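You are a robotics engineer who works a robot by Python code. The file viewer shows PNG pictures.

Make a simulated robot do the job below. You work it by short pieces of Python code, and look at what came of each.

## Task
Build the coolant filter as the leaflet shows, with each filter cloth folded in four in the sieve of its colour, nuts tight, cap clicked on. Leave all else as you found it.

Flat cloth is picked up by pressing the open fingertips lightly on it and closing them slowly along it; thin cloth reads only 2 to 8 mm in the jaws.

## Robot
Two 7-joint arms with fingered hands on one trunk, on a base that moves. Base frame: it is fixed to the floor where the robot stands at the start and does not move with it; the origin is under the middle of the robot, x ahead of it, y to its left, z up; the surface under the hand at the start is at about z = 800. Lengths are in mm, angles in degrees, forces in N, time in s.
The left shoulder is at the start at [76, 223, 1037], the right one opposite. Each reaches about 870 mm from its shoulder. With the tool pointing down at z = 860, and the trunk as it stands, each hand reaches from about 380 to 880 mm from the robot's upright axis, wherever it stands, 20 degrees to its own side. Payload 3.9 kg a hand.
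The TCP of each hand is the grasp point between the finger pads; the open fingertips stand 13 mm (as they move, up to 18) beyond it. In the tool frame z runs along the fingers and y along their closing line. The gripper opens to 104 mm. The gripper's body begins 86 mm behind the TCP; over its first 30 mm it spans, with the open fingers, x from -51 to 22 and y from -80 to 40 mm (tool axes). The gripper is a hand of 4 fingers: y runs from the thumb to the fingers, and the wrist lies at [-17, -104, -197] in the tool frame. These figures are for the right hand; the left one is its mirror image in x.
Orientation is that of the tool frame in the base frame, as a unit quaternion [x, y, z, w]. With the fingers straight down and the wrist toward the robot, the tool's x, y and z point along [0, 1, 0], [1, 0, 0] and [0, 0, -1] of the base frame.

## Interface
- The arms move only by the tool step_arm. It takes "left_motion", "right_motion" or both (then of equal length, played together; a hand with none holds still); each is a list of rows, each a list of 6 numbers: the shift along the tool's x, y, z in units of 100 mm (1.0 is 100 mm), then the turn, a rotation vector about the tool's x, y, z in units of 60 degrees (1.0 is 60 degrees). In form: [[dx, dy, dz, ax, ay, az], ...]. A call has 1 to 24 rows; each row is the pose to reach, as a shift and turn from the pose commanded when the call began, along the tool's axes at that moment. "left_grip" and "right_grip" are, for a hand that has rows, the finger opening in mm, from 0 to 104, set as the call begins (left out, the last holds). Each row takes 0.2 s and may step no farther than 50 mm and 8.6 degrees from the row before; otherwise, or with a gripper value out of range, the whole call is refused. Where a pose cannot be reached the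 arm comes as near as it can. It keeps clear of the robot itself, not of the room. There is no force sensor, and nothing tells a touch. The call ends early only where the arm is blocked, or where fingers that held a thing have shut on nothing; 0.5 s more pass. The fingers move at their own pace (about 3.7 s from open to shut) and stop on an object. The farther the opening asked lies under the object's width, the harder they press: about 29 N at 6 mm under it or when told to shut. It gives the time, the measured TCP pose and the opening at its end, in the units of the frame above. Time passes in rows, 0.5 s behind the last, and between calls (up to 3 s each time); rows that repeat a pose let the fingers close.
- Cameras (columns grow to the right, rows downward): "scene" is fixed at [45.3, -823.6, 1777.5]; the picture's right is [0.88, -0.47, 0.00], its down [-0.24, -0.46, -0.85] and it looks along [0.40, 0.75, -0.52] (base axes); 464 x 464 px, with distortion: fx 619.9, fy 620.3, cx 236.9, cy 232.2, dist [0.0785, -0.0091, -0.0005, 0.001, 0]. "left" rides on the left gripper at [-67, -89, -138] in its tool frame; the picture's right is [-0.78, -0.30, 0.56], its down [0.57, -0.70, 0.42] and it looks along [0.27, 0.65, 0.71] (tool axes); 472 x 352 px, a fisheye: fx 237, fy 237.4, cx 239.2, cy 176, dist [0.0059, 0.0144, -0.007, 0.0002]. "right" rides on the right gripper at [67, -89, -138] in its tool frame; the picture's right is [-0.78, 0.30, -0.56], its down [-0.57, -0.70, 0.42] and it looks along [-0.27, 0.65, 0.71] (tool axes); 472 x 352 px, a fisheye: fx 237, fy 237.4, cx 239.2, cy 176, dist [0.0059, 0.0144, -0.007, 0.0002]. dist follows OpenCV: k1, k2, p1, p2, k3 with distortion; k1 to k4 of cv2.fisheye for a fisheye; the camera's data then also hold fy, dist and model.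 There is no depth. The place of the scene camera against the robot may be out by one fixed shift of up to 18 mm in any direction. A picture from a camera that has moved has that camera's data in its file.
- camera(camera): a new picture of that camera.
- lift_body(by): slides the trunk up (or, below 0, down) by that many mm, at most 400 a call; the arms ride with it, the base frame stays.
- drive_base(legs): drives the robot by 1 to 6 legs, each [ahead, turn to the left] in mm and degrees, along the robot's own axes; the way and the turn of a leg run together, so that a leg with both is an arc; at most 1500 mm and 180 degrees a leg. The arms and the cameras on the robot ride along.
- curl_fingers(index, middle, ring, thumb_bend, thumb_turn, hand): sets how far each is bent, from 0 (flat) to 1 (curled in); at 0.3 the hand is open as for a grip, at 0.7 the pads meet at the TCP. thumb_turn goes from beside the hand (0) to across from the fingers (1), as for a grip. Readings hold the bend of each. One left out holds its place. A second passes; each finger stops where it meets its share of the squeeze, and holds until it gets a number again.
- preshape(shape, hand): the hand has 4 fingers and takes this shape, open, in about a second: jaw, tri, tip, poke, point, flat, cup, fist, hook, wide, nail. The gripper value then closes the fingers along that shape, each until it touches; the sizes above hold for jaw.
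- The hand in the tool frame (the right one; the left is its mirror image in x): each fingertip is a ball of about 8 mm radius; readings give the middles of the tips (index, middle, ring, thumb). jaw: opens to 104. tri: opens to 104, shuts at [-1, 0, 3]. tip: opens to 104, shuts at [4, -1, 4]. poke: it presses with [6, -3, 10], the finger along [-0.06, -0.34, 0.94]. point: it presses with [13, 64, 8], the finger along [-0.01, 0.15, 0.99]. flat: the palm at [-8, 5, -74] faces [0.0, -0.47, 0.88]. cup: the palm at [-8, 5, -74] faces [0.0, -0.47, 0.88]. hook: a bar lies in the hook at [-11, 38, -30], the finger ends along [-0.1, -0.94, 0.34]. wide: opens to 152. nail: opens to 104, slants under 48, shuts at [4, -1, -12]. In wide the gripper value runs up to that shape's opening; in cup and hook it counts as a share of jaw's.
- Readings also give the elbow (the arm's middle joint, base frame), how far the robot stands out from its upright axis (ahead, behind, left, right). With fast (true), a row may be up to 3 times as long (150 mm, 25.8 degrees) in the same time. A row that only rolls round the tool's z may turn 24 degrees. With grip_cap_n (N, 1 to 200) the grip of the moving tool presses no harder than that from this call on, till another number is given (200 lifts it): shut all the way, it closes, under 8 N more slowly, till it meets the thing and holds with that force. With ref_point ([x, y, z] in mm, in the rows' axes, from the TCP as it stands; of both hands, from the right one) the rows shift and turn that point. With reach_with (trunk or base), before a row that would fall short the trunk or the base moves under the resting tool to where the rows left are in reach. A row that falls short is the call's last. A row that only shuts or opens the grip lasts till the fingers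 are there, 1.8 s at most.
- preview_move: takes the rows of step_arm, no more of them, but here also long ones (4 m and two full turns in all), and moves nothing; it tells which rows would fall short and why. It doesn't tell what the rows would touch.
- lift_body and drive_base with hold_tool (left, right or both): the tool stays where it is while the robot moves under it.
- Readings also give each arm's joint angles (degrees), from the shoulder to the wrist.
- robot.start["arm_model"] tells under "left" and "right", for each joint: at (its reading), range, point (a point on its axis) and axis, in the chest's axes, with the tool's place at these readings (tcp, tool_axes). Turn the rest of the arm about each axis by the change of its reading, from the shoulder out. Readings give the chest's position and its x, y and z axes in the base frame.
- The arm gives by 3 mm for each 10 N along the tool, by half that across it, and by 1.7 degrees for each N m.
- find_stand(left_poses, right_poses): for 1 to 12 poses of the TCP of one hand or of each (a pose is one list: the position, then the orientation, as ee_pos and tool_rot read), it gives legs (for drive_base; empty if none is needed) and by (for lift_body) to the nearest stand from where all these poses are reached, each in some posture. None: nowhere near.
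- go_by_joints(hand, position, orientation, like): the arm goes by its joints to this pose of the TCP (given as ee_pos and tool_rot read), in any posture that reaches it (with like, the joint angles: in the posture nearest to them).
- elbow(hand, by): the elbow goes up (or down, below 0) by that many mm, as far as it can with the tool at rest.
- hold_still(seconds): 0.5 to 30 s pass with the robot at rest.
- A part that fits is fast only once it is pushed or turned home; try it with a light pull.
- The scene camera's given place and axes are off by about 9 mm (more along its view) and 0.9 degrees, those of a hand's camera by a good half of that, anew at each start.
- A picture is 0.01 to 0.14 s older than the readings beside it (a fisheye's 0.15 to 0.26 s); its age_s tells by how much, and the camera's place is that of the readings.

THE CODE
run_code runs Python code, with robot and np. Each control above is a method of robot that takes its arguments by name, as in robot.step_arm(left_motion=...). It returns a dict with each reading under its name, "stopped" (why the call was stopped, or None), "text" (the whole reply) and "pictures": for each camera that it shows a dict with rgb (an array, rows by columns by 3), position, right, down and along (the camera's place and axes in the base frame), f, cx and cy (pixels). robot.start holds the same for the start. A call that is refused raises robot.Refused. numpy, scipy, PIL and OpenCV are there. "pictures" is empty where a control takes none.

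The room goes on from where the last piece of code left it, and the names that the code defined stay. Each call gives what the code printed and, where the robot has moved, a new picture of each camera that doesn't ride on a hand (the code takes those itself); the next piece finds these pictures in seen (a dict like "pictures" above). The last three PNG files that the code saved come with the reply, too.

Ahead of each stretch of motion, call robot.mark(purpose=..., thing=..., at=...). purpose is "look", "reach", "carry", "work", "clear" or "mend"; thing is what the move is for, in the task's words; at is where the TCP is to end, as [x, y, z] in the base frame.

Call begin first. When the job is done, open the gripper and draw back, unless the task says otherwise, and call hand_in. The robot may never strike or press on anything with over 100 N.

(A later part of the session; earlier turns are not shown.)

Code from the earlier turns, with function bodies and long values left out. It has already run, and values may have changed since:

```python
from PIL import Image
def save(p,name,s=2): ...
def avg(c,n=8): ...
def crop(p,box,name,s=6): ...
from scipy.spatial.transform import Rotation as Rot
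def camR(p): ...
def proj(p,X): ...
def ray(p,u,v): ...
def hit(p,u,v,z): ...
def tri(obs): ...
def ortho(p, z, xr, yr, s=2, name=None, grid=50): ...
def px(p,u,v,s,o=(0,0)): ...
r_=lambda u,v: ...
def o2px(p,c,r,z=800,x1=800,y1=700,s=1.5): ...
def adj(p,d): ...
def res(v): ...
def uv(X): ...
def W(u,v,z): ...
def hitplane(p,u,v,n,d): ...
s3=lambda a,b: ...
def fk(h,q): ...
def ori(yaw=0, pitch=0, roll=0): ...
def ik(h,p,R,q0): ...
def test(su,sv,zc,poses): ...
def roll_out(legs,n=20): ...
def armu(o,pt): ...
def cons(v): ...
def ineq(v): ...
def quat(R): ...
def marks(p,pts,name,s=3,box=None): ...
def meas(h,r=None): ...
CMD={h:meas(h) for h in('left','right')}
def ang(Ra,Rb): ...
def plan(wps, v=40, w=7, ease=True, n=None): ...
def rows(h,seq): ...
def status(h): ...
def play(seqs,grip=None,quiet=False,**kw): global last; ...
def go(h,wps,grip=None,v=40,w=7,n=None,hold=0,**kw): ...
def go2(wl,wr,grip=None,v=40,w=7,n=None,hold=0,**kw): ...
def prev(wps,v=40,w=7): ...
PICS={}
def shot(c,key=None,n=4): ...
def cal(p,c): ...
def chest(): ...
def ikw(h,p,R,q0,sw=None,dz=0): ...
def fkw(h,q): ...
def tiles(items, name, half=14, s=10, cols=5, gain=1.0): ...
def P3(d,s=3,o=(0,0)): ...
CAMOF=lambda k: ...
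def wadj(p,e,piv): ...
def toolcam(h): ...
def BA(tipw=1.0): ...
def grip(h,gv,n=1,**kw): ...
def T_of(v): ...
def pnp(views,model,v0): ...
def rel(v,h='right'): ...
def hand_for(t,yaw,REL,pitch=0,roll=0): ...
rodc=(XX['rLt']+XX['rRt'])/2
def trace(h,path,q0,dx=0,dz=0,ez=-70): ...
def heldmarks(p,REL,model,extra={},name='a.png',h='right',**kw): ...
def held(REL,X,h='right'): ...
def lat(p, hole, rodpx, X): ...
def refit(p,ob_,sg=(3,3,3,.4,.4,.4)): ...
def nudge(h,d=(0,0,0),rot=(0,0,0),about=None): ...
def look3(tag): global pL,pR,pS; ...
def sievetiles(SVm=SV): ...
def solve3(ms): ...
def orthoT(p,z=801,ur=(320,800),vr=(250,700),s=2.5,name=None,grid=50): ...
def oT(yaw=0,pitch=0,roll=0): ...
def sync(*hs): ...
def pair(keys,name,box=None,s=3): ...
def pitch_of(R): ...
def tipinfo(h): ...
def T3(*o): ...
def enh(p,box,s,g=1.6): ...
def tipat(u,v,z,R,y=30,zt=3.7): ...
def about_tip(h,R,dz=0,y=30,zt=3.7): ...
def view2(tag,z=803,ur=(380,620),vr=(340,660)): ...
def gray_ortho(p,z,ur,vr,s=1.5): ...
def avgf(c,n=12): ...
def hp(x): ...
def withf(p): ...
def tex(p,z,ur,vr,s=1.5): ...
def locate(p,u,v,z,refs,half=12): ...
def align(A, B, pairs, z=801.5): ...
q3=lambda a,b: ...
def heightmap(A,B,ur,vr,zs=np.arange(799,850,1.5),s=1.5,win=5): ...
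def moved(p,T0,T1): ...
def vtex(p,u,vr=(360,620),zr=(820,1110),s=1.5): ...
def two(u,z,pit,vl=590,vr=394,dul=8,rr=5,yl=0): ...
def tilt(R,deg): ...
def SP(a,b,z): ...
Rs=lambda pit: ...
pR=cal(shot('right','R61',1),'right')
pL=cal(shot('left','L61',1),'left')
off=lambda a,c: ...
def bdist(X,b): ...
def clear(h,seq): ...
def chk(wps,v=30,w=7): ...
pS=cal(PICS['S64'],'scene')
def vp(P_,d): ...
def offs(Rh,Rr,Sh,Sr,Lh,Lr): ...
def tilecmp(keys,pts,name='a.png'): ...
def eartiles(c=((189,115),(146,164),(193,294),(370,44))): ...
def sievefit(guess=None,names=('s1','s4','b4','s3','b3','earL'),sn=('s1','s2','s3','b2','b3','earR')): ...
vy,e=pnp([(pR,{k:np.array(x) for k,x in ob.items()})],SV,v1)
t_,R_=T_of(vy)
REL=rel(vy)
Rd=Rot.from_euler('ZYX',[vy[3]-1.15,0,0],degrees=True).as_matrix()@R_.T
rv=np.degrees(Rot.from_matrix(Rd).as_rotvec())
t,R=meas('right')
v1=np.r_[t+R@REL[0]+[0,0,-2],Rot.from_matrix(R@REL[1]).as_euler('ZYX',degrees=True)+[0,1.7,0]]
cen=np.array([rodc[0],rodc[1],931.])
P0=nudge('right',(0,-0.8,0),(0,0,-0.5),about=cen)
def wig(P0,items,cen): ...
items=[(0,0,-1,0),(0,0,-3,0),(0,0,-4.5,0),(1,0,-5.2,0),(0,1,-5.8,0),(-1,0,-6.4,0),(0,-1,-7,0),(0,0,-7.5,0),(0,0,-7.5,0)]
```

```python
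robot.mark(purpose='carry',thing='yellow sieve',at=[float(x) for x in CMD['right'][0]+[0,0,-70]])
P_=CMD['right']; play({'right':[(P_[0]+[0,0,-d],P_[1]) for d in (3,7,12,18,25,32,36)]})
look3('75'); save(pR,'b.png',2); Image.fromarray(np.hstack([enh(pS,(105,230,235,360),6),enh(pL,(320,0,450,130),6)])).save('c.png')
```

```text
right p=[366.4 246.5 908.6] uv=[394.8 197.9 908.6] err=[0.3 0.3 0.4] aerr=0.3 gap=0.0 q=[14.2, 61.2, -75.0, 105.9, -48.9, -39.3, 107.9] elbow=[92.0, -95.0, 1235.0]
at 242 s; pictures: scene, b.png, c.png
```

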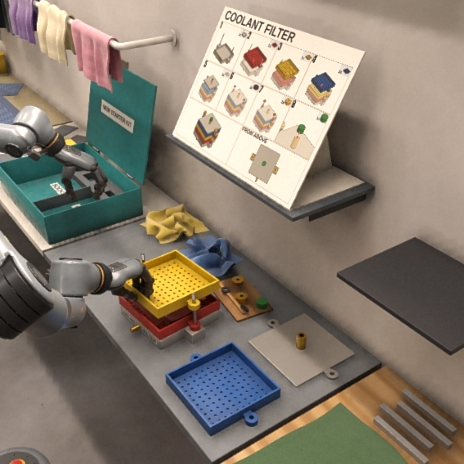

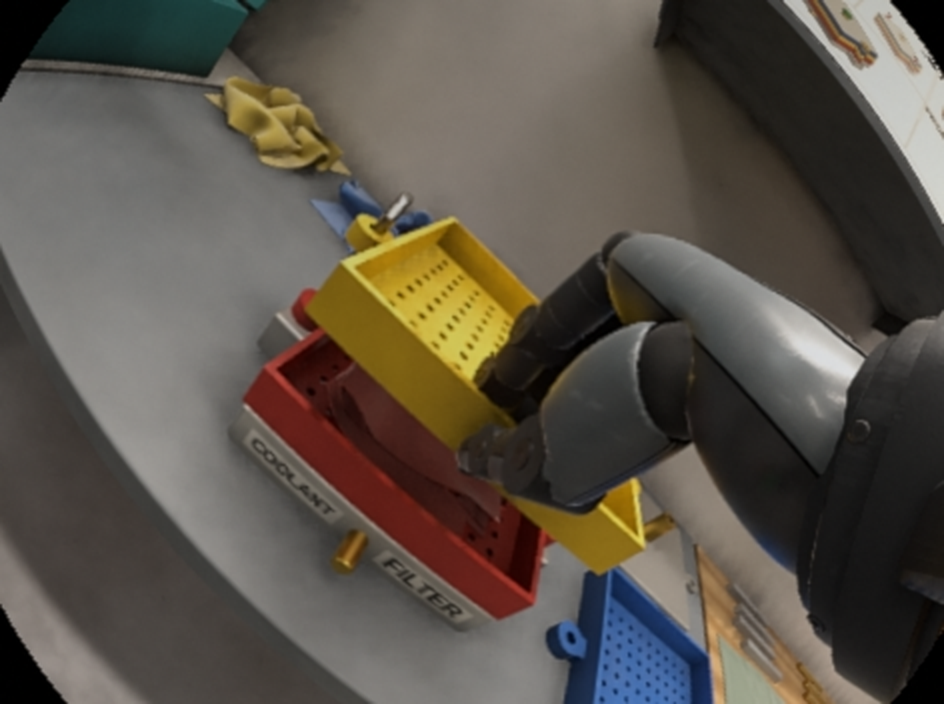

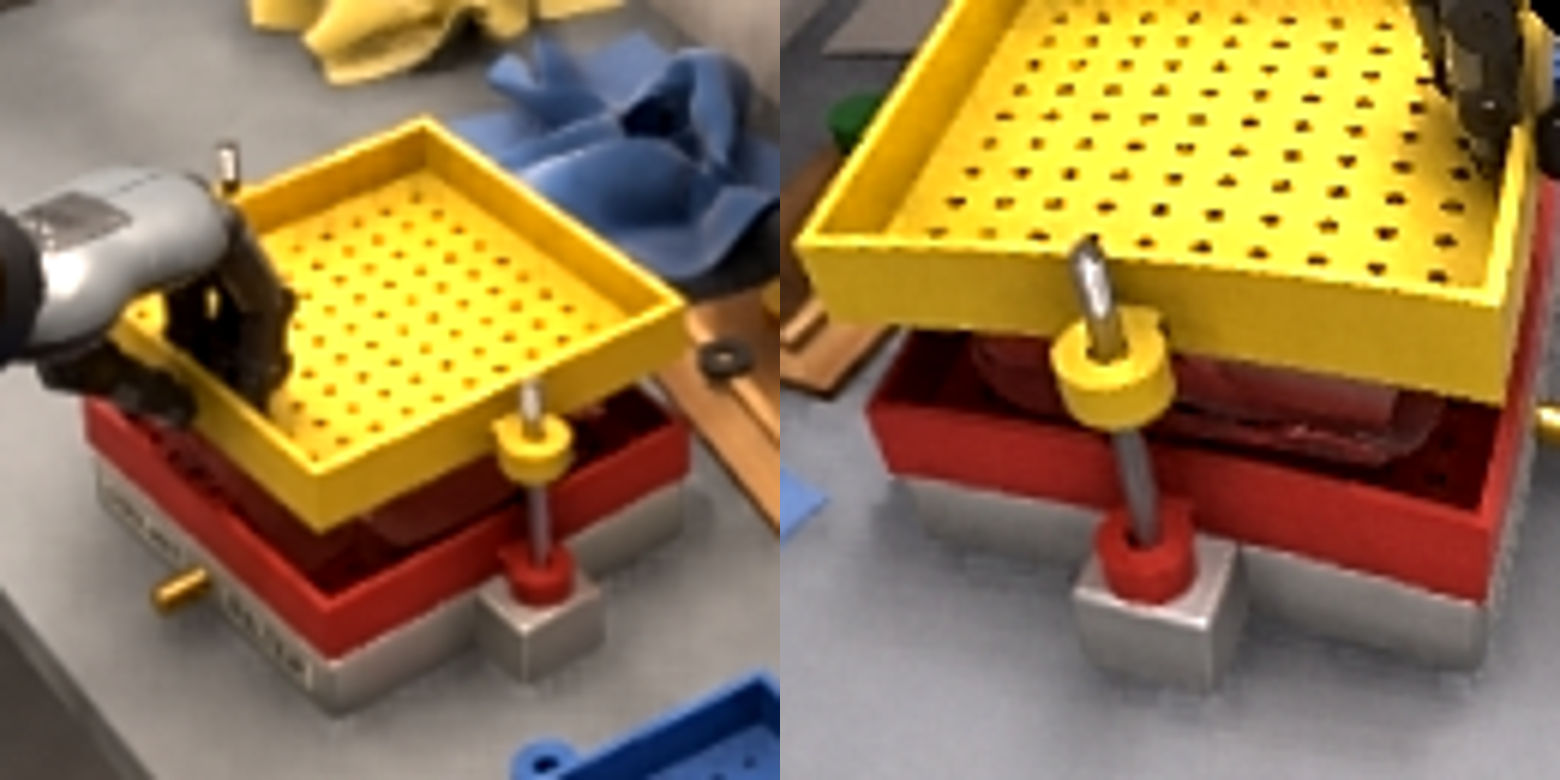

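```python
P_=CMD['right']; play({'right':[(P_[0]+[0,0,-d],P_[1]) for d in (8,17,25,31,34.5,36.5)]})
robot.mark(purpose='clear',thing='yellow sieve',at=[float(x) for x in CMD['right'][0]+[0,0,50]])
P_=CMD['right']; play({'right':[P_]*7+[(P_[0]+[0,0,d],P_[1]) for d in (4,14,32,50)]},{'right':26})
look3('76'); save(pR,'b.png',2); Image.fromarray(np.hstack([enh(pS,(105,230,235,360),6),enh(pL,(320,0,450,130),6)])).save('c.png')
A=PICS['A56'];B=PICS['B56']
a=orthoT(A,803,ur=(580,790),vr=(450,670),s=3.4,grid=20); b=orthoT(B,803,ur=(580,790),vr=(450,670),s=3.4,grid=20)
Image.fromarray(np.hstack([a,b])).save('a.png')
```

```text
right p=[367.  246.1 872.2] uv=[395.3 197.5 872.2] err=[ 0.9 -0.1  0.5] aerr=0.4 gap=0.0 q=[12.8, 56.4, -74.3, 97.5, -55.4, -36.7, 113.0] elbow=[88.2, -81.1, 1214.1]
right p=[365.9 246.3 922.7] uv=[394.2 197.8 922.7] err=[-0.2  0.1  1. ] aerr=0.4 gap=25.8 q=[14.4, 62.7, -74.6, 109.2, -45.9, -40.3, 104.8] elbow=[92.1, -99.0, 1241.1]
at 248 s; pictures: scene, b.png, c.png, a.png
```

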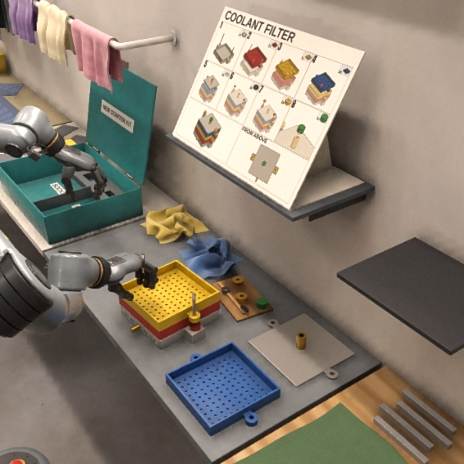

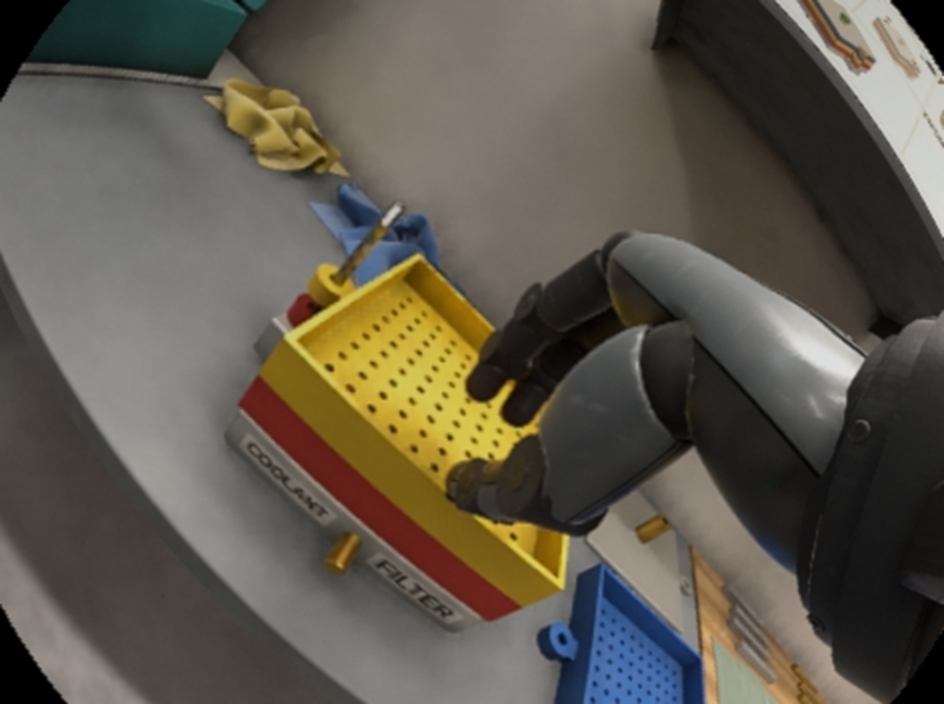

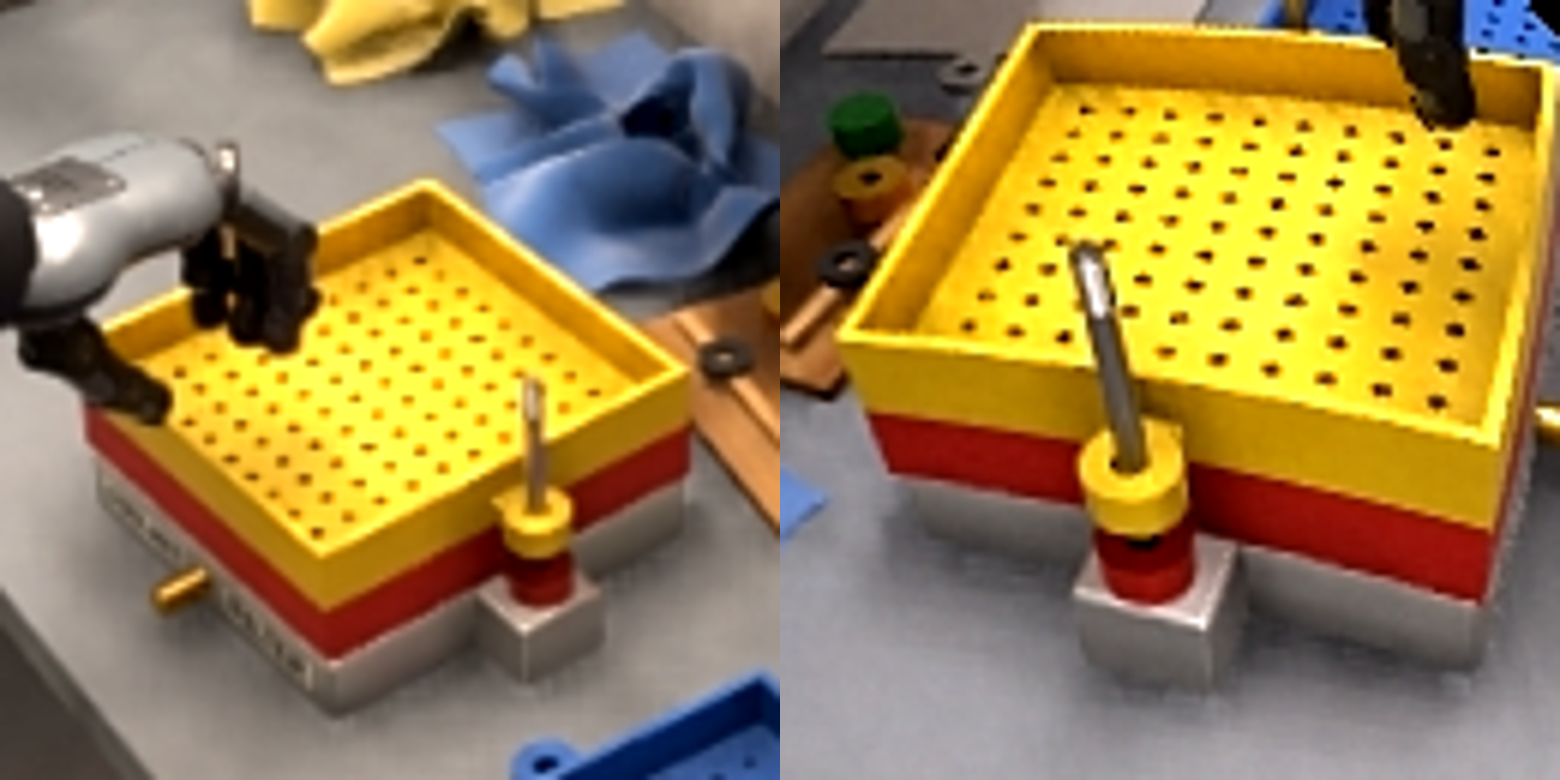

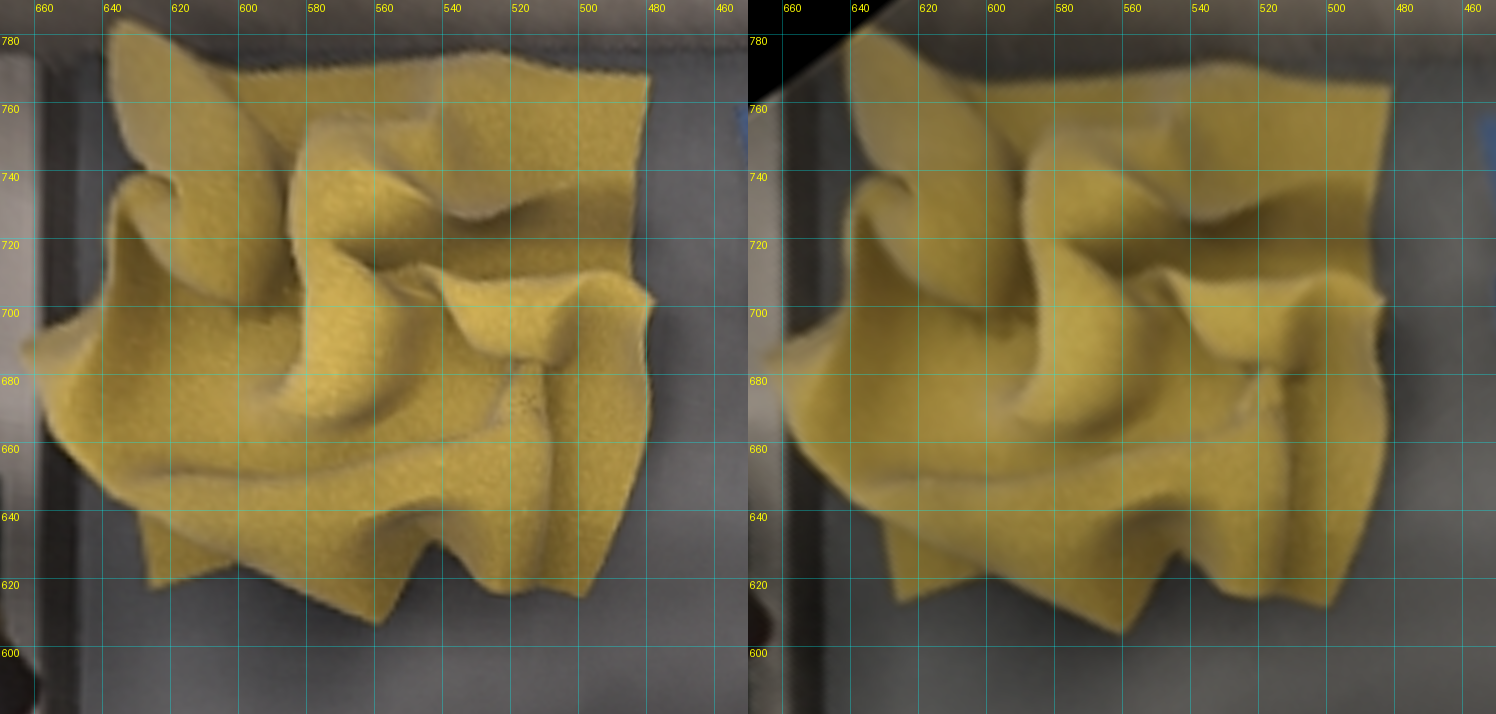

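```python
Image.fromarray(np.hstack([enh(PICS['L55'],(185,0,385,145),4),enh(PICS['R55'],(85,0,285,145),4)])).save('a.png')
Image.fromarray(np.vstack([enh(PICS['R54'],(125,40,235,115),8),enh(PICS['L54'],(190,70,300,155),8)])).save('b.png')
Image.fromarray(np.hstack([enh(PICS['A56'],(225,20,390,180),5),enh(PICS['B56'],(85,0,250,160),5)])).save('c.png')
```

```text
at 248 s; pictures: a.png, b.png, c.png
```

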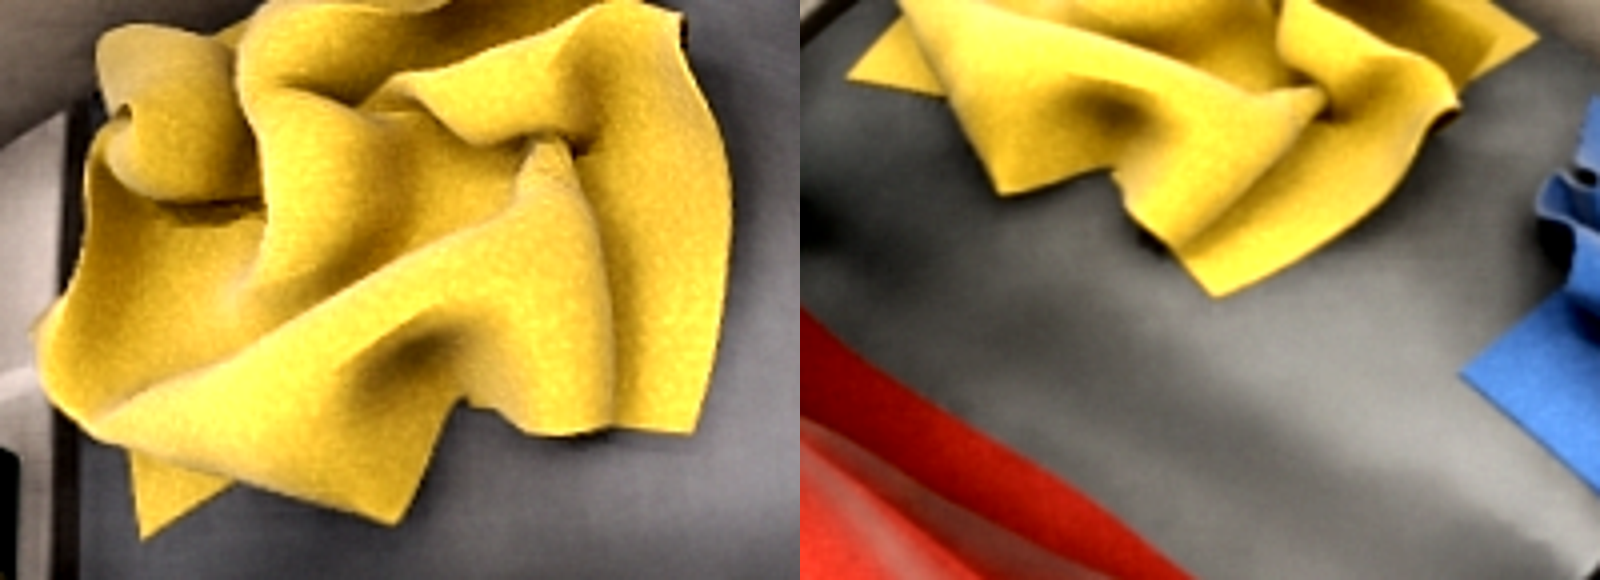

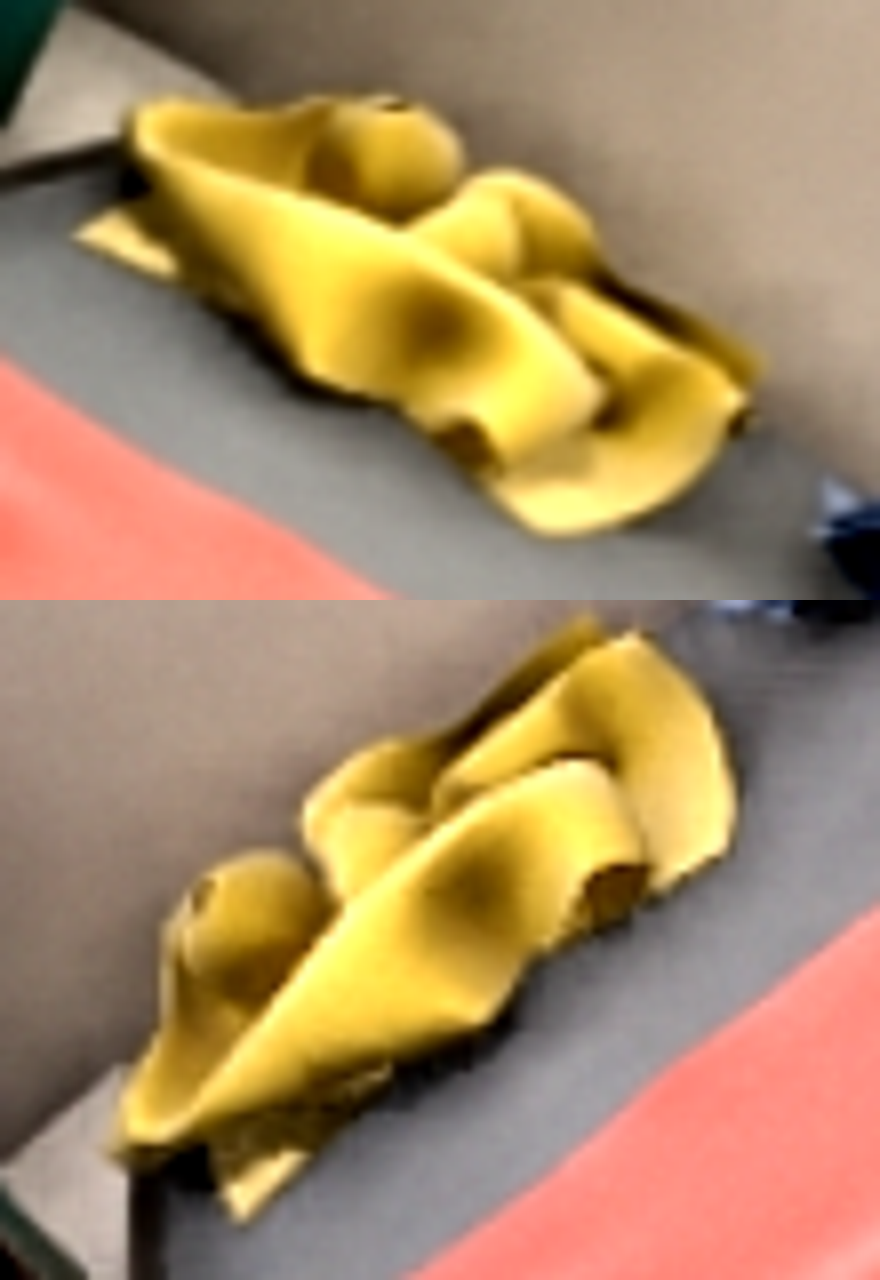

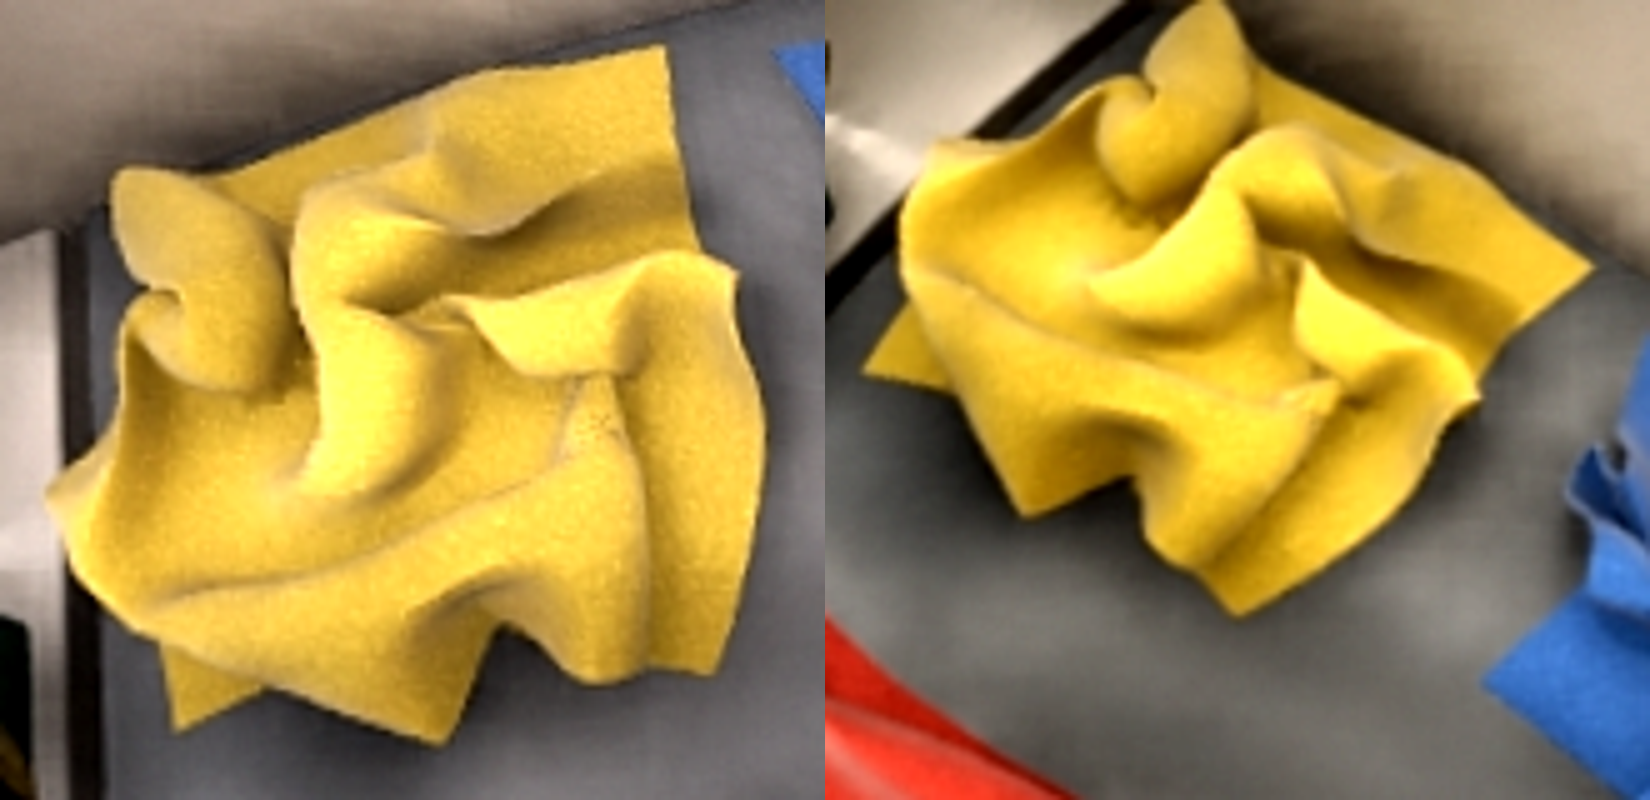

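```python
def thumbat(u,v,z,R,op=46): return (W(u,v,z)-R@np.array([0,-(op/2+8.7),2.6]),R)
dz=190
Rr=oT(8,20); T1=thumbat(622,505,808.5,Rr); H1=thumbat(618,503,850,Rr)
up=lambda P_,d:(P_[0]+[0,0,d],P_[1])
wr=[(W(430,300,1005),oT(8,15)),up(H1,dz)]
Lw=(W(455,655,985),oT(-12,5))
wl=[(W(445,630,1090),oT(-15,0)),up(Lw,dz)]
chk({'left':wl,'right':wr},v=35)
print(clear('right',[H1,T1]),clear('left',[Lw]))
for a,b in [(wl[0],wr[0]),(Lw,H1),(Lw,T1)]:
    ca=a[0]+a[1]@[-67,-89,-138]; cb=b[0]+b[1]@[67,-89,-138]; print(round(np.linalg.norm(ca-cb)),round(np.linalg.norm(a[0]-cb)))
prev({'right':wr+[up(T1,dz),up(thumbat(540,470,808.5,Rr),dz),up(thumbat(475,415,808.5,Rr),dz)]},v=35)
```

```text
left close: {}
right close: {}
14 rows; every row is in reach
left fingertips at the last pose, as now bent (base frame): [[397.0, 697.0, 1174.0], [398.0, 717.0, 1174.0], [400.0, 738.0, 1177.0], [337.0, 711.0, 1170.0]]
right fingertips at the last pose, as now bent (base frame): [[595.0, 599.0, 1058.0], [600.0, 580.0, 1058.0], [604.0, 560.0, 1062.0], [558.0, 580.0, 1044.0]]
{} {}
267 317
231 115
263 130
20 rows; every row is in reach
right fingertips at the last pose, as now bent (base frame): [[464.0, 494.0, 1016.0], [470.0, 475.0, 1016.0], [474.0, 455.0, 1020.0], [427.0, 475.0, 1002.0]]
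at 248 s; pictures: scene
```

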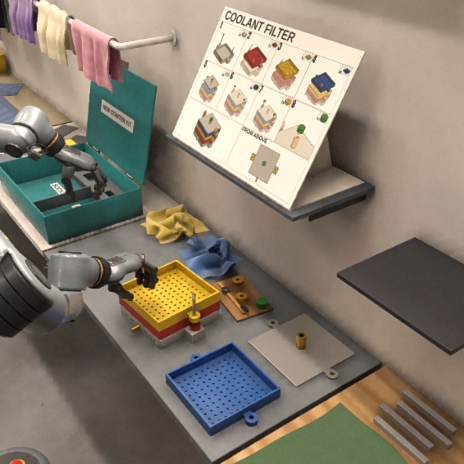

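```python
robot.mark(purpose='reach',thing='yellow filter cloth, near right corner',at=[float(x) for x in T1[0]])
go2([(W(448,620,985),oT(-15,3)),Lw],wr,grip={'right':46,'left':46},v=35)
last=robot.lift_body(by=-dz,hold_tool='left'); print(last['stopped'],last['chest position'])
sync('left','right'); print(status('left')); print(status('right'))
look3('77'); save(pR,'b.png',3)
Image.fromarray(orthoT(pR,802,ur=(560,790),vr=(420,670),s=3.4,grid=20)).save('a.png')
```

```text
left p=[367.3 708.5 985.3] uv=[454.3 656.1 985.3] err=[-0.8  1.   0.3] aerr=0.5 gap=45.2 q=[-9.6, 59.0, -22.6, 118.1, 25.0, -42.4, 33.6] elbow=[-86.0, 816.9, 1231.0]
right p=[ 576.9  585.3 1054.8] uv=[ 646.6  507.3 1054.8] err=[-0.1  0.2  1.5] aerr=0.2 gap=45.2 q=[60.6, 1.2, -72.6, 53.2, 1.4, -52.7, 81.8] elbow=[248.0, 229.0, 1248.8]
None [-93.8, 348.5, 1199.8]
left p=[367.5 708.5 985.8] uv=[454.5 656.1 985.8] err=[0. 0. 0.] aerr=0.0 gap=45.2 q=[-11.1, 77.5, 2.9, 136.1, 52.4, -57.5, 36.3] elbow=[-79.0, 858.9, 1136.0]
right p=[577.1 584.5 865.4] uv=[646.7 506.4 865.4] err=[0. 0. 0.] aerr=0.0 gap=45.2 q=[60.6, 1.6, -72.7, 53.7, 1.4, -52.9, 82.0] elbow=[249.1, 227.0, 1059.1]
at 254 s; pictures: scene, b.png, a.png
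```

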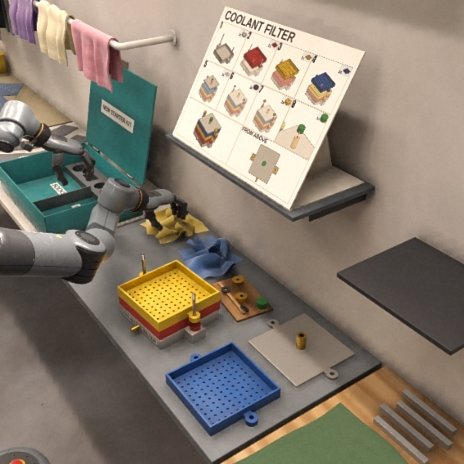

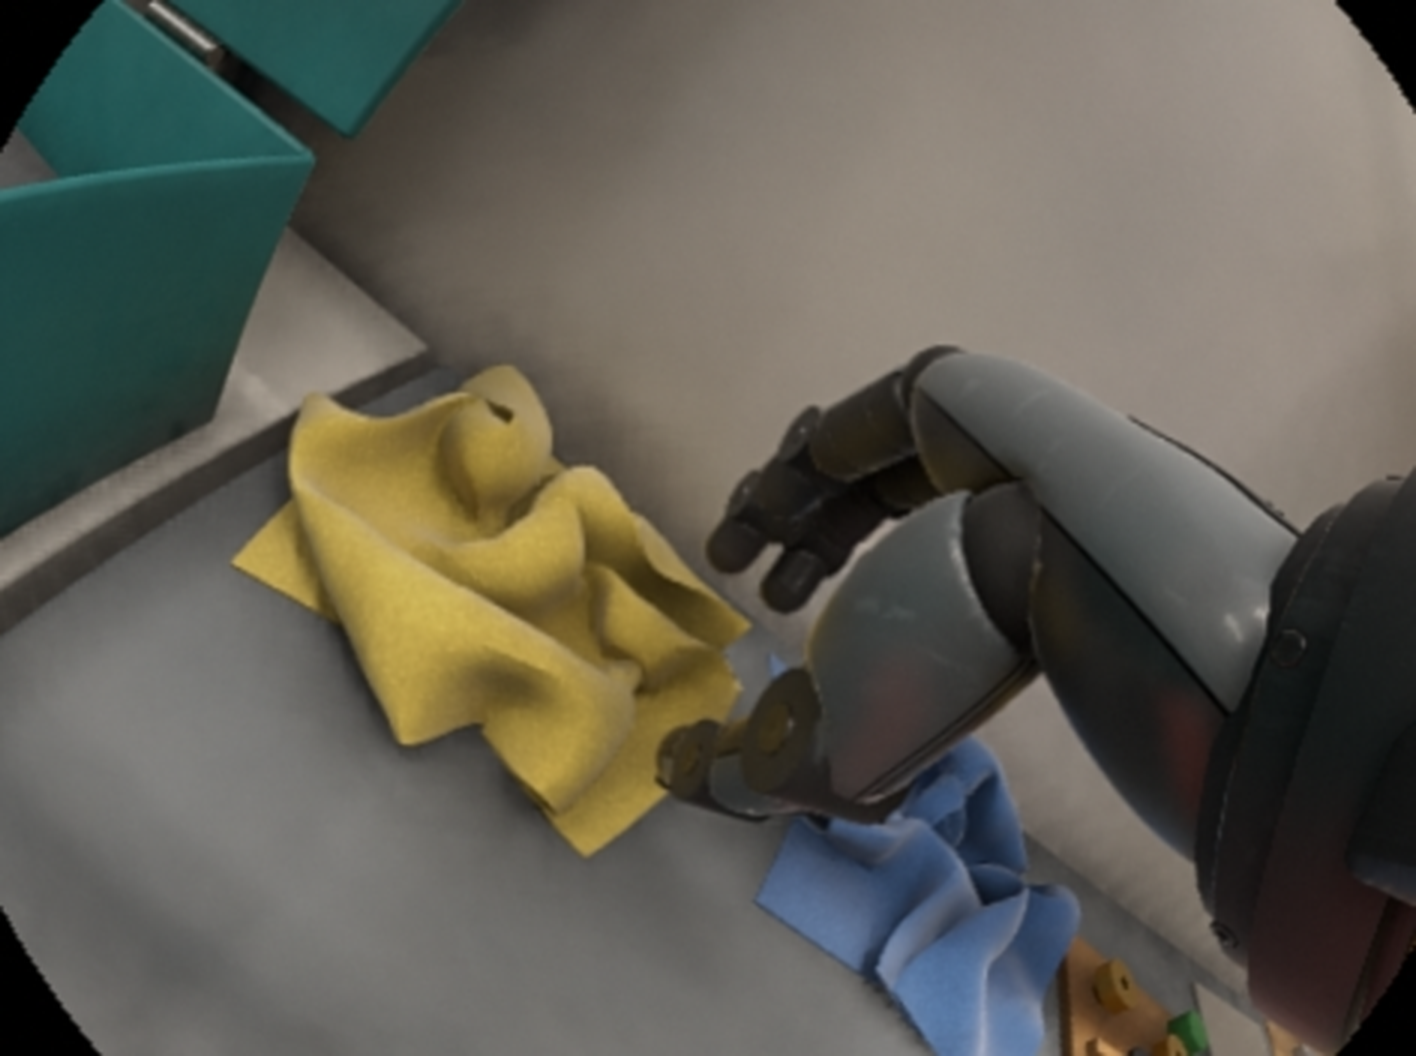

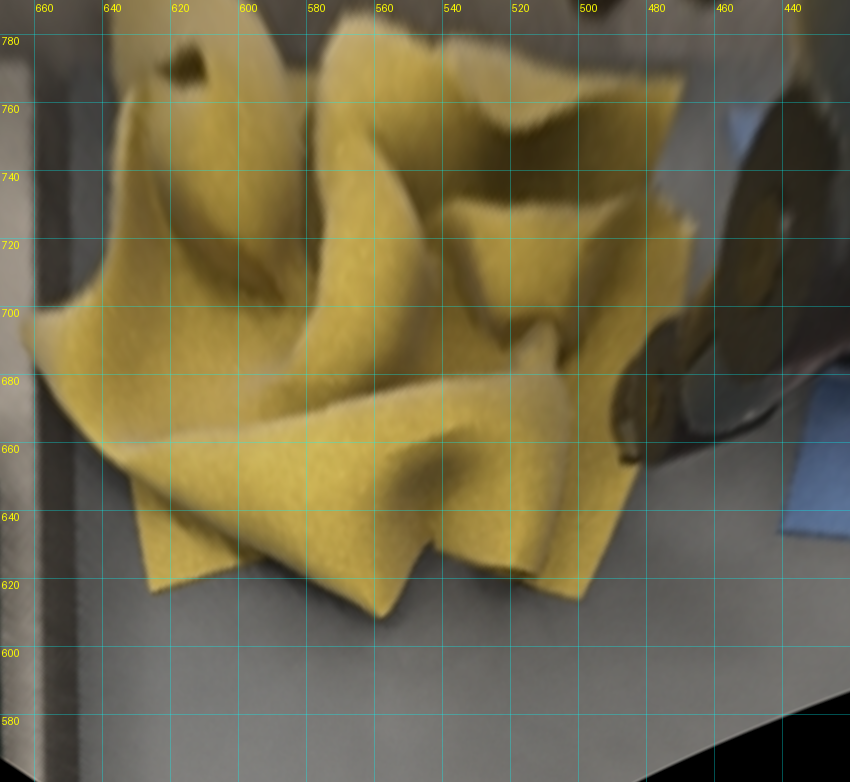

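```python
T1=thumbat(623,503,807.5,Rr)
go('right',[thumbat(621,502,818,Rr),T1],v=12,hold=1); tipinfo('right')
T2=thumbat(475,415,807.5,Rr)
robot.mark(purpose='work',thing='yellow filter cloth, draw the corner out',at=[float(x) for x in T2[0]])
go('right',[thumbat(590,492,807.5,Rr),thumbat(545,470,807.5,Rr)],v=14,hold=0); tipinfo('right')
look3('78'); pair(['L78','R78'],'a.png',(0,0,472,352),2)
```

```text
right p=[581.2 587.  823.6] uv=[651.1 508.4 823.6] err=[-0.7  1.3  2.8] aerr=0.2 gap=44.5 q=[61.7, -2.8, -79.8, 42.0, 1.8, -45.5, 88.9] elbow=[239.0, 248.0, 1059.0]
right pitch [ 7.98 19.78 -0.11] tips y [ 31.   30.4  30.7 -30. ] tip z [830.1 830.5 833.4 810.2]
right p=[508.6 544.4 823.5] uv=[573.7 475.4 823.5] err=[-0.1  1.3  2.7] aerr=0.2 gap=46.2 q=[52.1, 12.7, -79.4, 74.3, -5.7, -60.6, 90.1] elbow=[242.9, 160.0, 1028.1]
right pitch [ 8.02 20.    0.19] tips y [ 31.   30.4  30.7 -32. ] tip z [830.2 830.5 833.2 810.3]
at 258 s; pictures: scene, a.png
```

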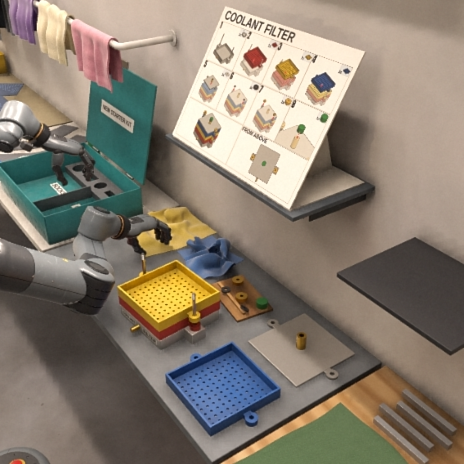

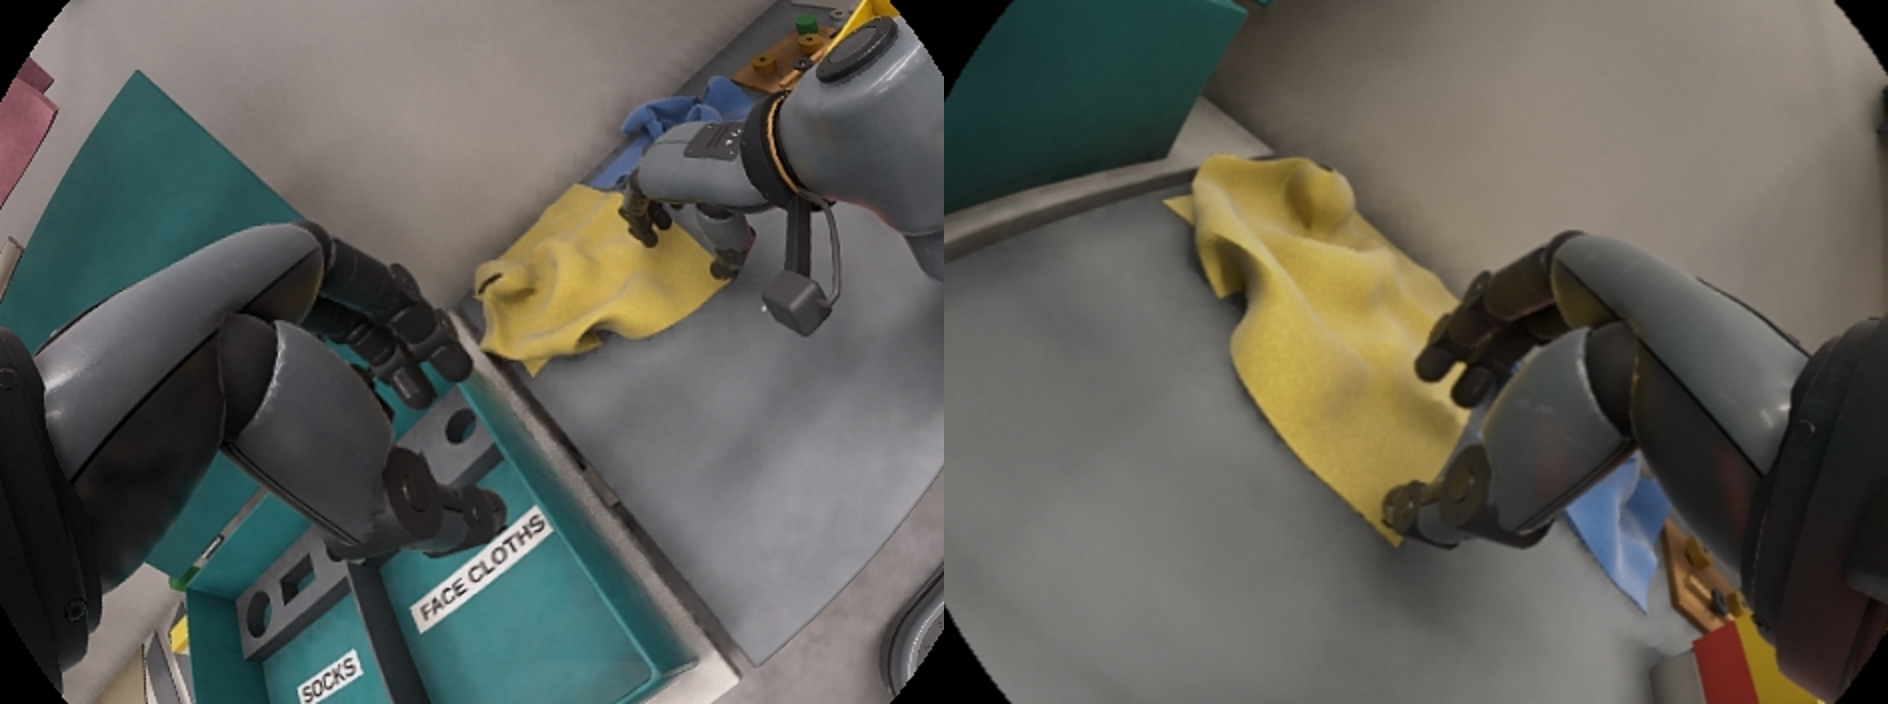

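```python
Rl=oT(0,20,22)
wl=[(W(500,640,960),oT(-6,12,10)),thumbat(560,622,905,Rl)]
wr=[thumbat(510,440,807.8,oT(5,20)),thumbat(478,398,807.8,oT(2,20))]
chk({'left':wl,'right':wr},v=16,w=5)
for a,b in zip(wl,wr):
    ca=a[0]+a[1]@[-67,-89,-138]; cb=b[0]+b[1]@[67,-89,-138]; print(round(np.linalg.norm(ca-cb)),round(np.linalg.norm(a[0]-cb)),uv(ca),uv(cb))
a=thumbat(622,620,807.5,Rl); b=wr[-1]; ca=a[0]+a[1]@[-67,-89,-138]; cb=b[0]+b[1]@[67,-89,-138]; print(uv(ca),uv(cb),clear('left',[a]))
go2(wl,wr,v=16,w=5); tipinfo('right')
look3('79'); pair(['L79','R79'],'a.png',(0,0,472,352),2)
Image.fromarray(orthoT(pL,802,ur=(440,790),vr=(350,670),s=3,grid=20)).save('b.png')
```

```text
left close: {}
right close: {}
11 rows; every row is in reach
left fingertips at the last pose, as now bent (base frame): [[536.0, 687.0, 920.0], [532.0, 707.0, 928.0], [525.0, 724.0, 938.0], [477.0, 689.0, 904.0]]
right fingertips at the last pose, as now bent (base frame): [[481.0, 475.0, 827.0], [484.0, 455.0, 827.0], [486.0, 434.0, 831.0], [424.0, 456.0, 806.0]]
158 177 [ 378.3  562.3 1063. ] [402.6 497.9 920.3]
124 268 [470.2 507.2 984.3] [373.8 461.4 920.3]
[532.2 505.2 886.8] [373.8 461.4 920.3] {}
left p=[504.6 691.3 917.2] uv=[588.3 621.6 917.2] err=[-0.7  0.5 -0.9] aerr=0.4 gap=45.2 q=[22.8, 51.0, -41.7, 108.5, -6.2, -70.6, 55.7] elbow=[57.0, 793.0, 1031.9]
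right p=[451.5 462.4 823.1] uv=[506.6 401.3 823.1] err=[-0.6  2.2  2. ] aerr=0.4 gap=46.6 q=[42.2, 26.0, -79.5, 96.6, -12.8, -72.9, 92.9] elbow=[219.0, 81.0, 1008.0]
right pitch [ 2.32 19.96  0.12] tips y [ 31.   30.4  30.7 -31.9] tip z [829.8 830.1 832.9 810. ]
at 260 s; pictures: scene, a.png, b.png
```

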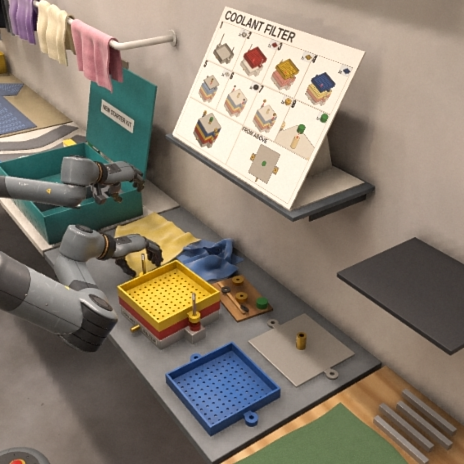

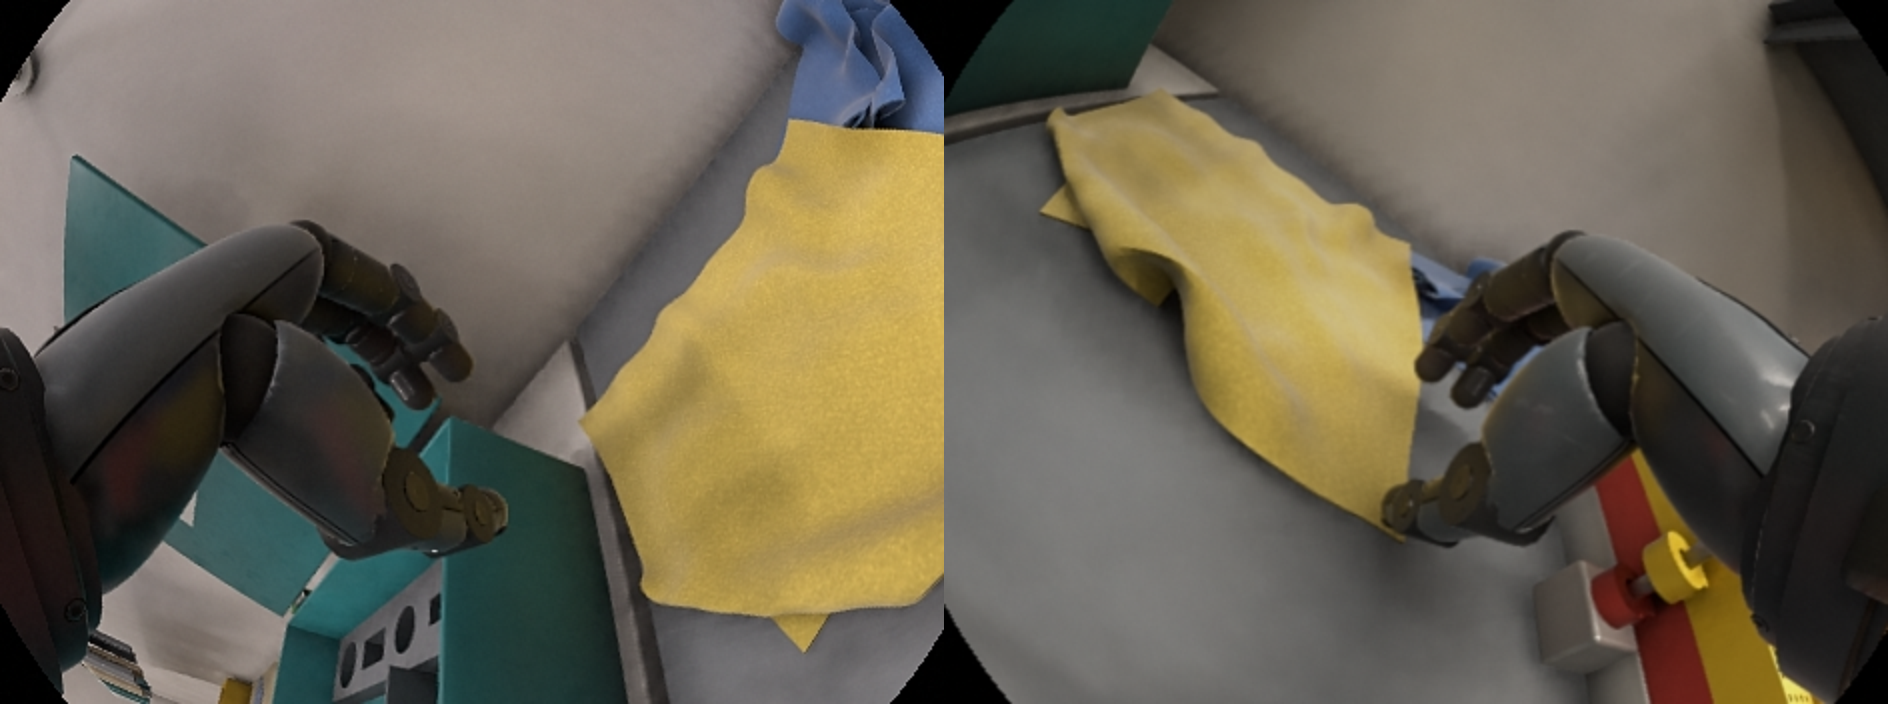

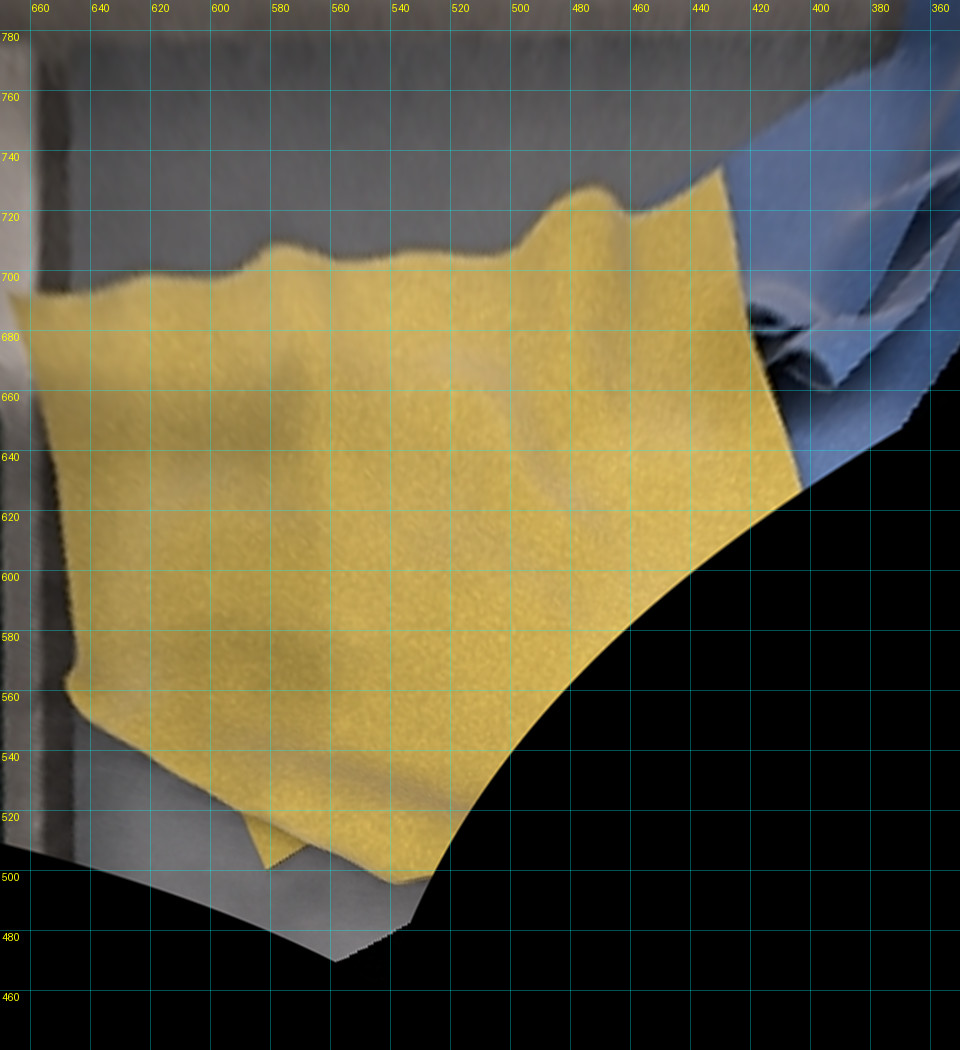

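```python
Rl=oT(-15,20)
A1=thumbat(500,583,825,Rl); A2=thumbat(506.5,581,807.3,Rl)
chk({'left':[thumbat(510,598,865,oT(-12,20,6)),A1,A2]},v=20)
robot.mark(purpose='reach',thing='yellow filter cloth, near left corner',at=[float(x) for x in A2[0]])
go('left',[thumbat(510,598,865,oT(-12,20,6)),A1],v=22,w=6)
look3('80'); save(pL,'a.png',3)
Image.fromarray(orthoT(pL,802,ur=(440,600),vr=(500,670),s=4,grid=10)).save('b.png'); tipinfo('left')
```

```text
left close: {}
8 rows; every row is in reach
left fingertips at the last pose, as now bent (base frame): [[486.0, 623.0, 827.0], [488.0, 644.0, 827.0], [489.0, 665.0, 829.0], [428.0, 641.0, 806.0]]
left p=[449.3 637.9 837.6] uv=[526.7 575.6 837.6] err=[-1.2 -0.  -0.7] aerr=0.5 gap=45.2 q=[4.9, 57.8, -37.1, 112.5, 2.1, -32.8, 56.5] elbow=[-27.0, 815.0, 1034.0]
left pitch [-14.55  19.99   0.04] tips y [ 30.8  30.1  30.1 -32.4] tip z [845.5 844.1 846.2 824. ]
at 262 s; pictures: scene, a.png, b.png
```

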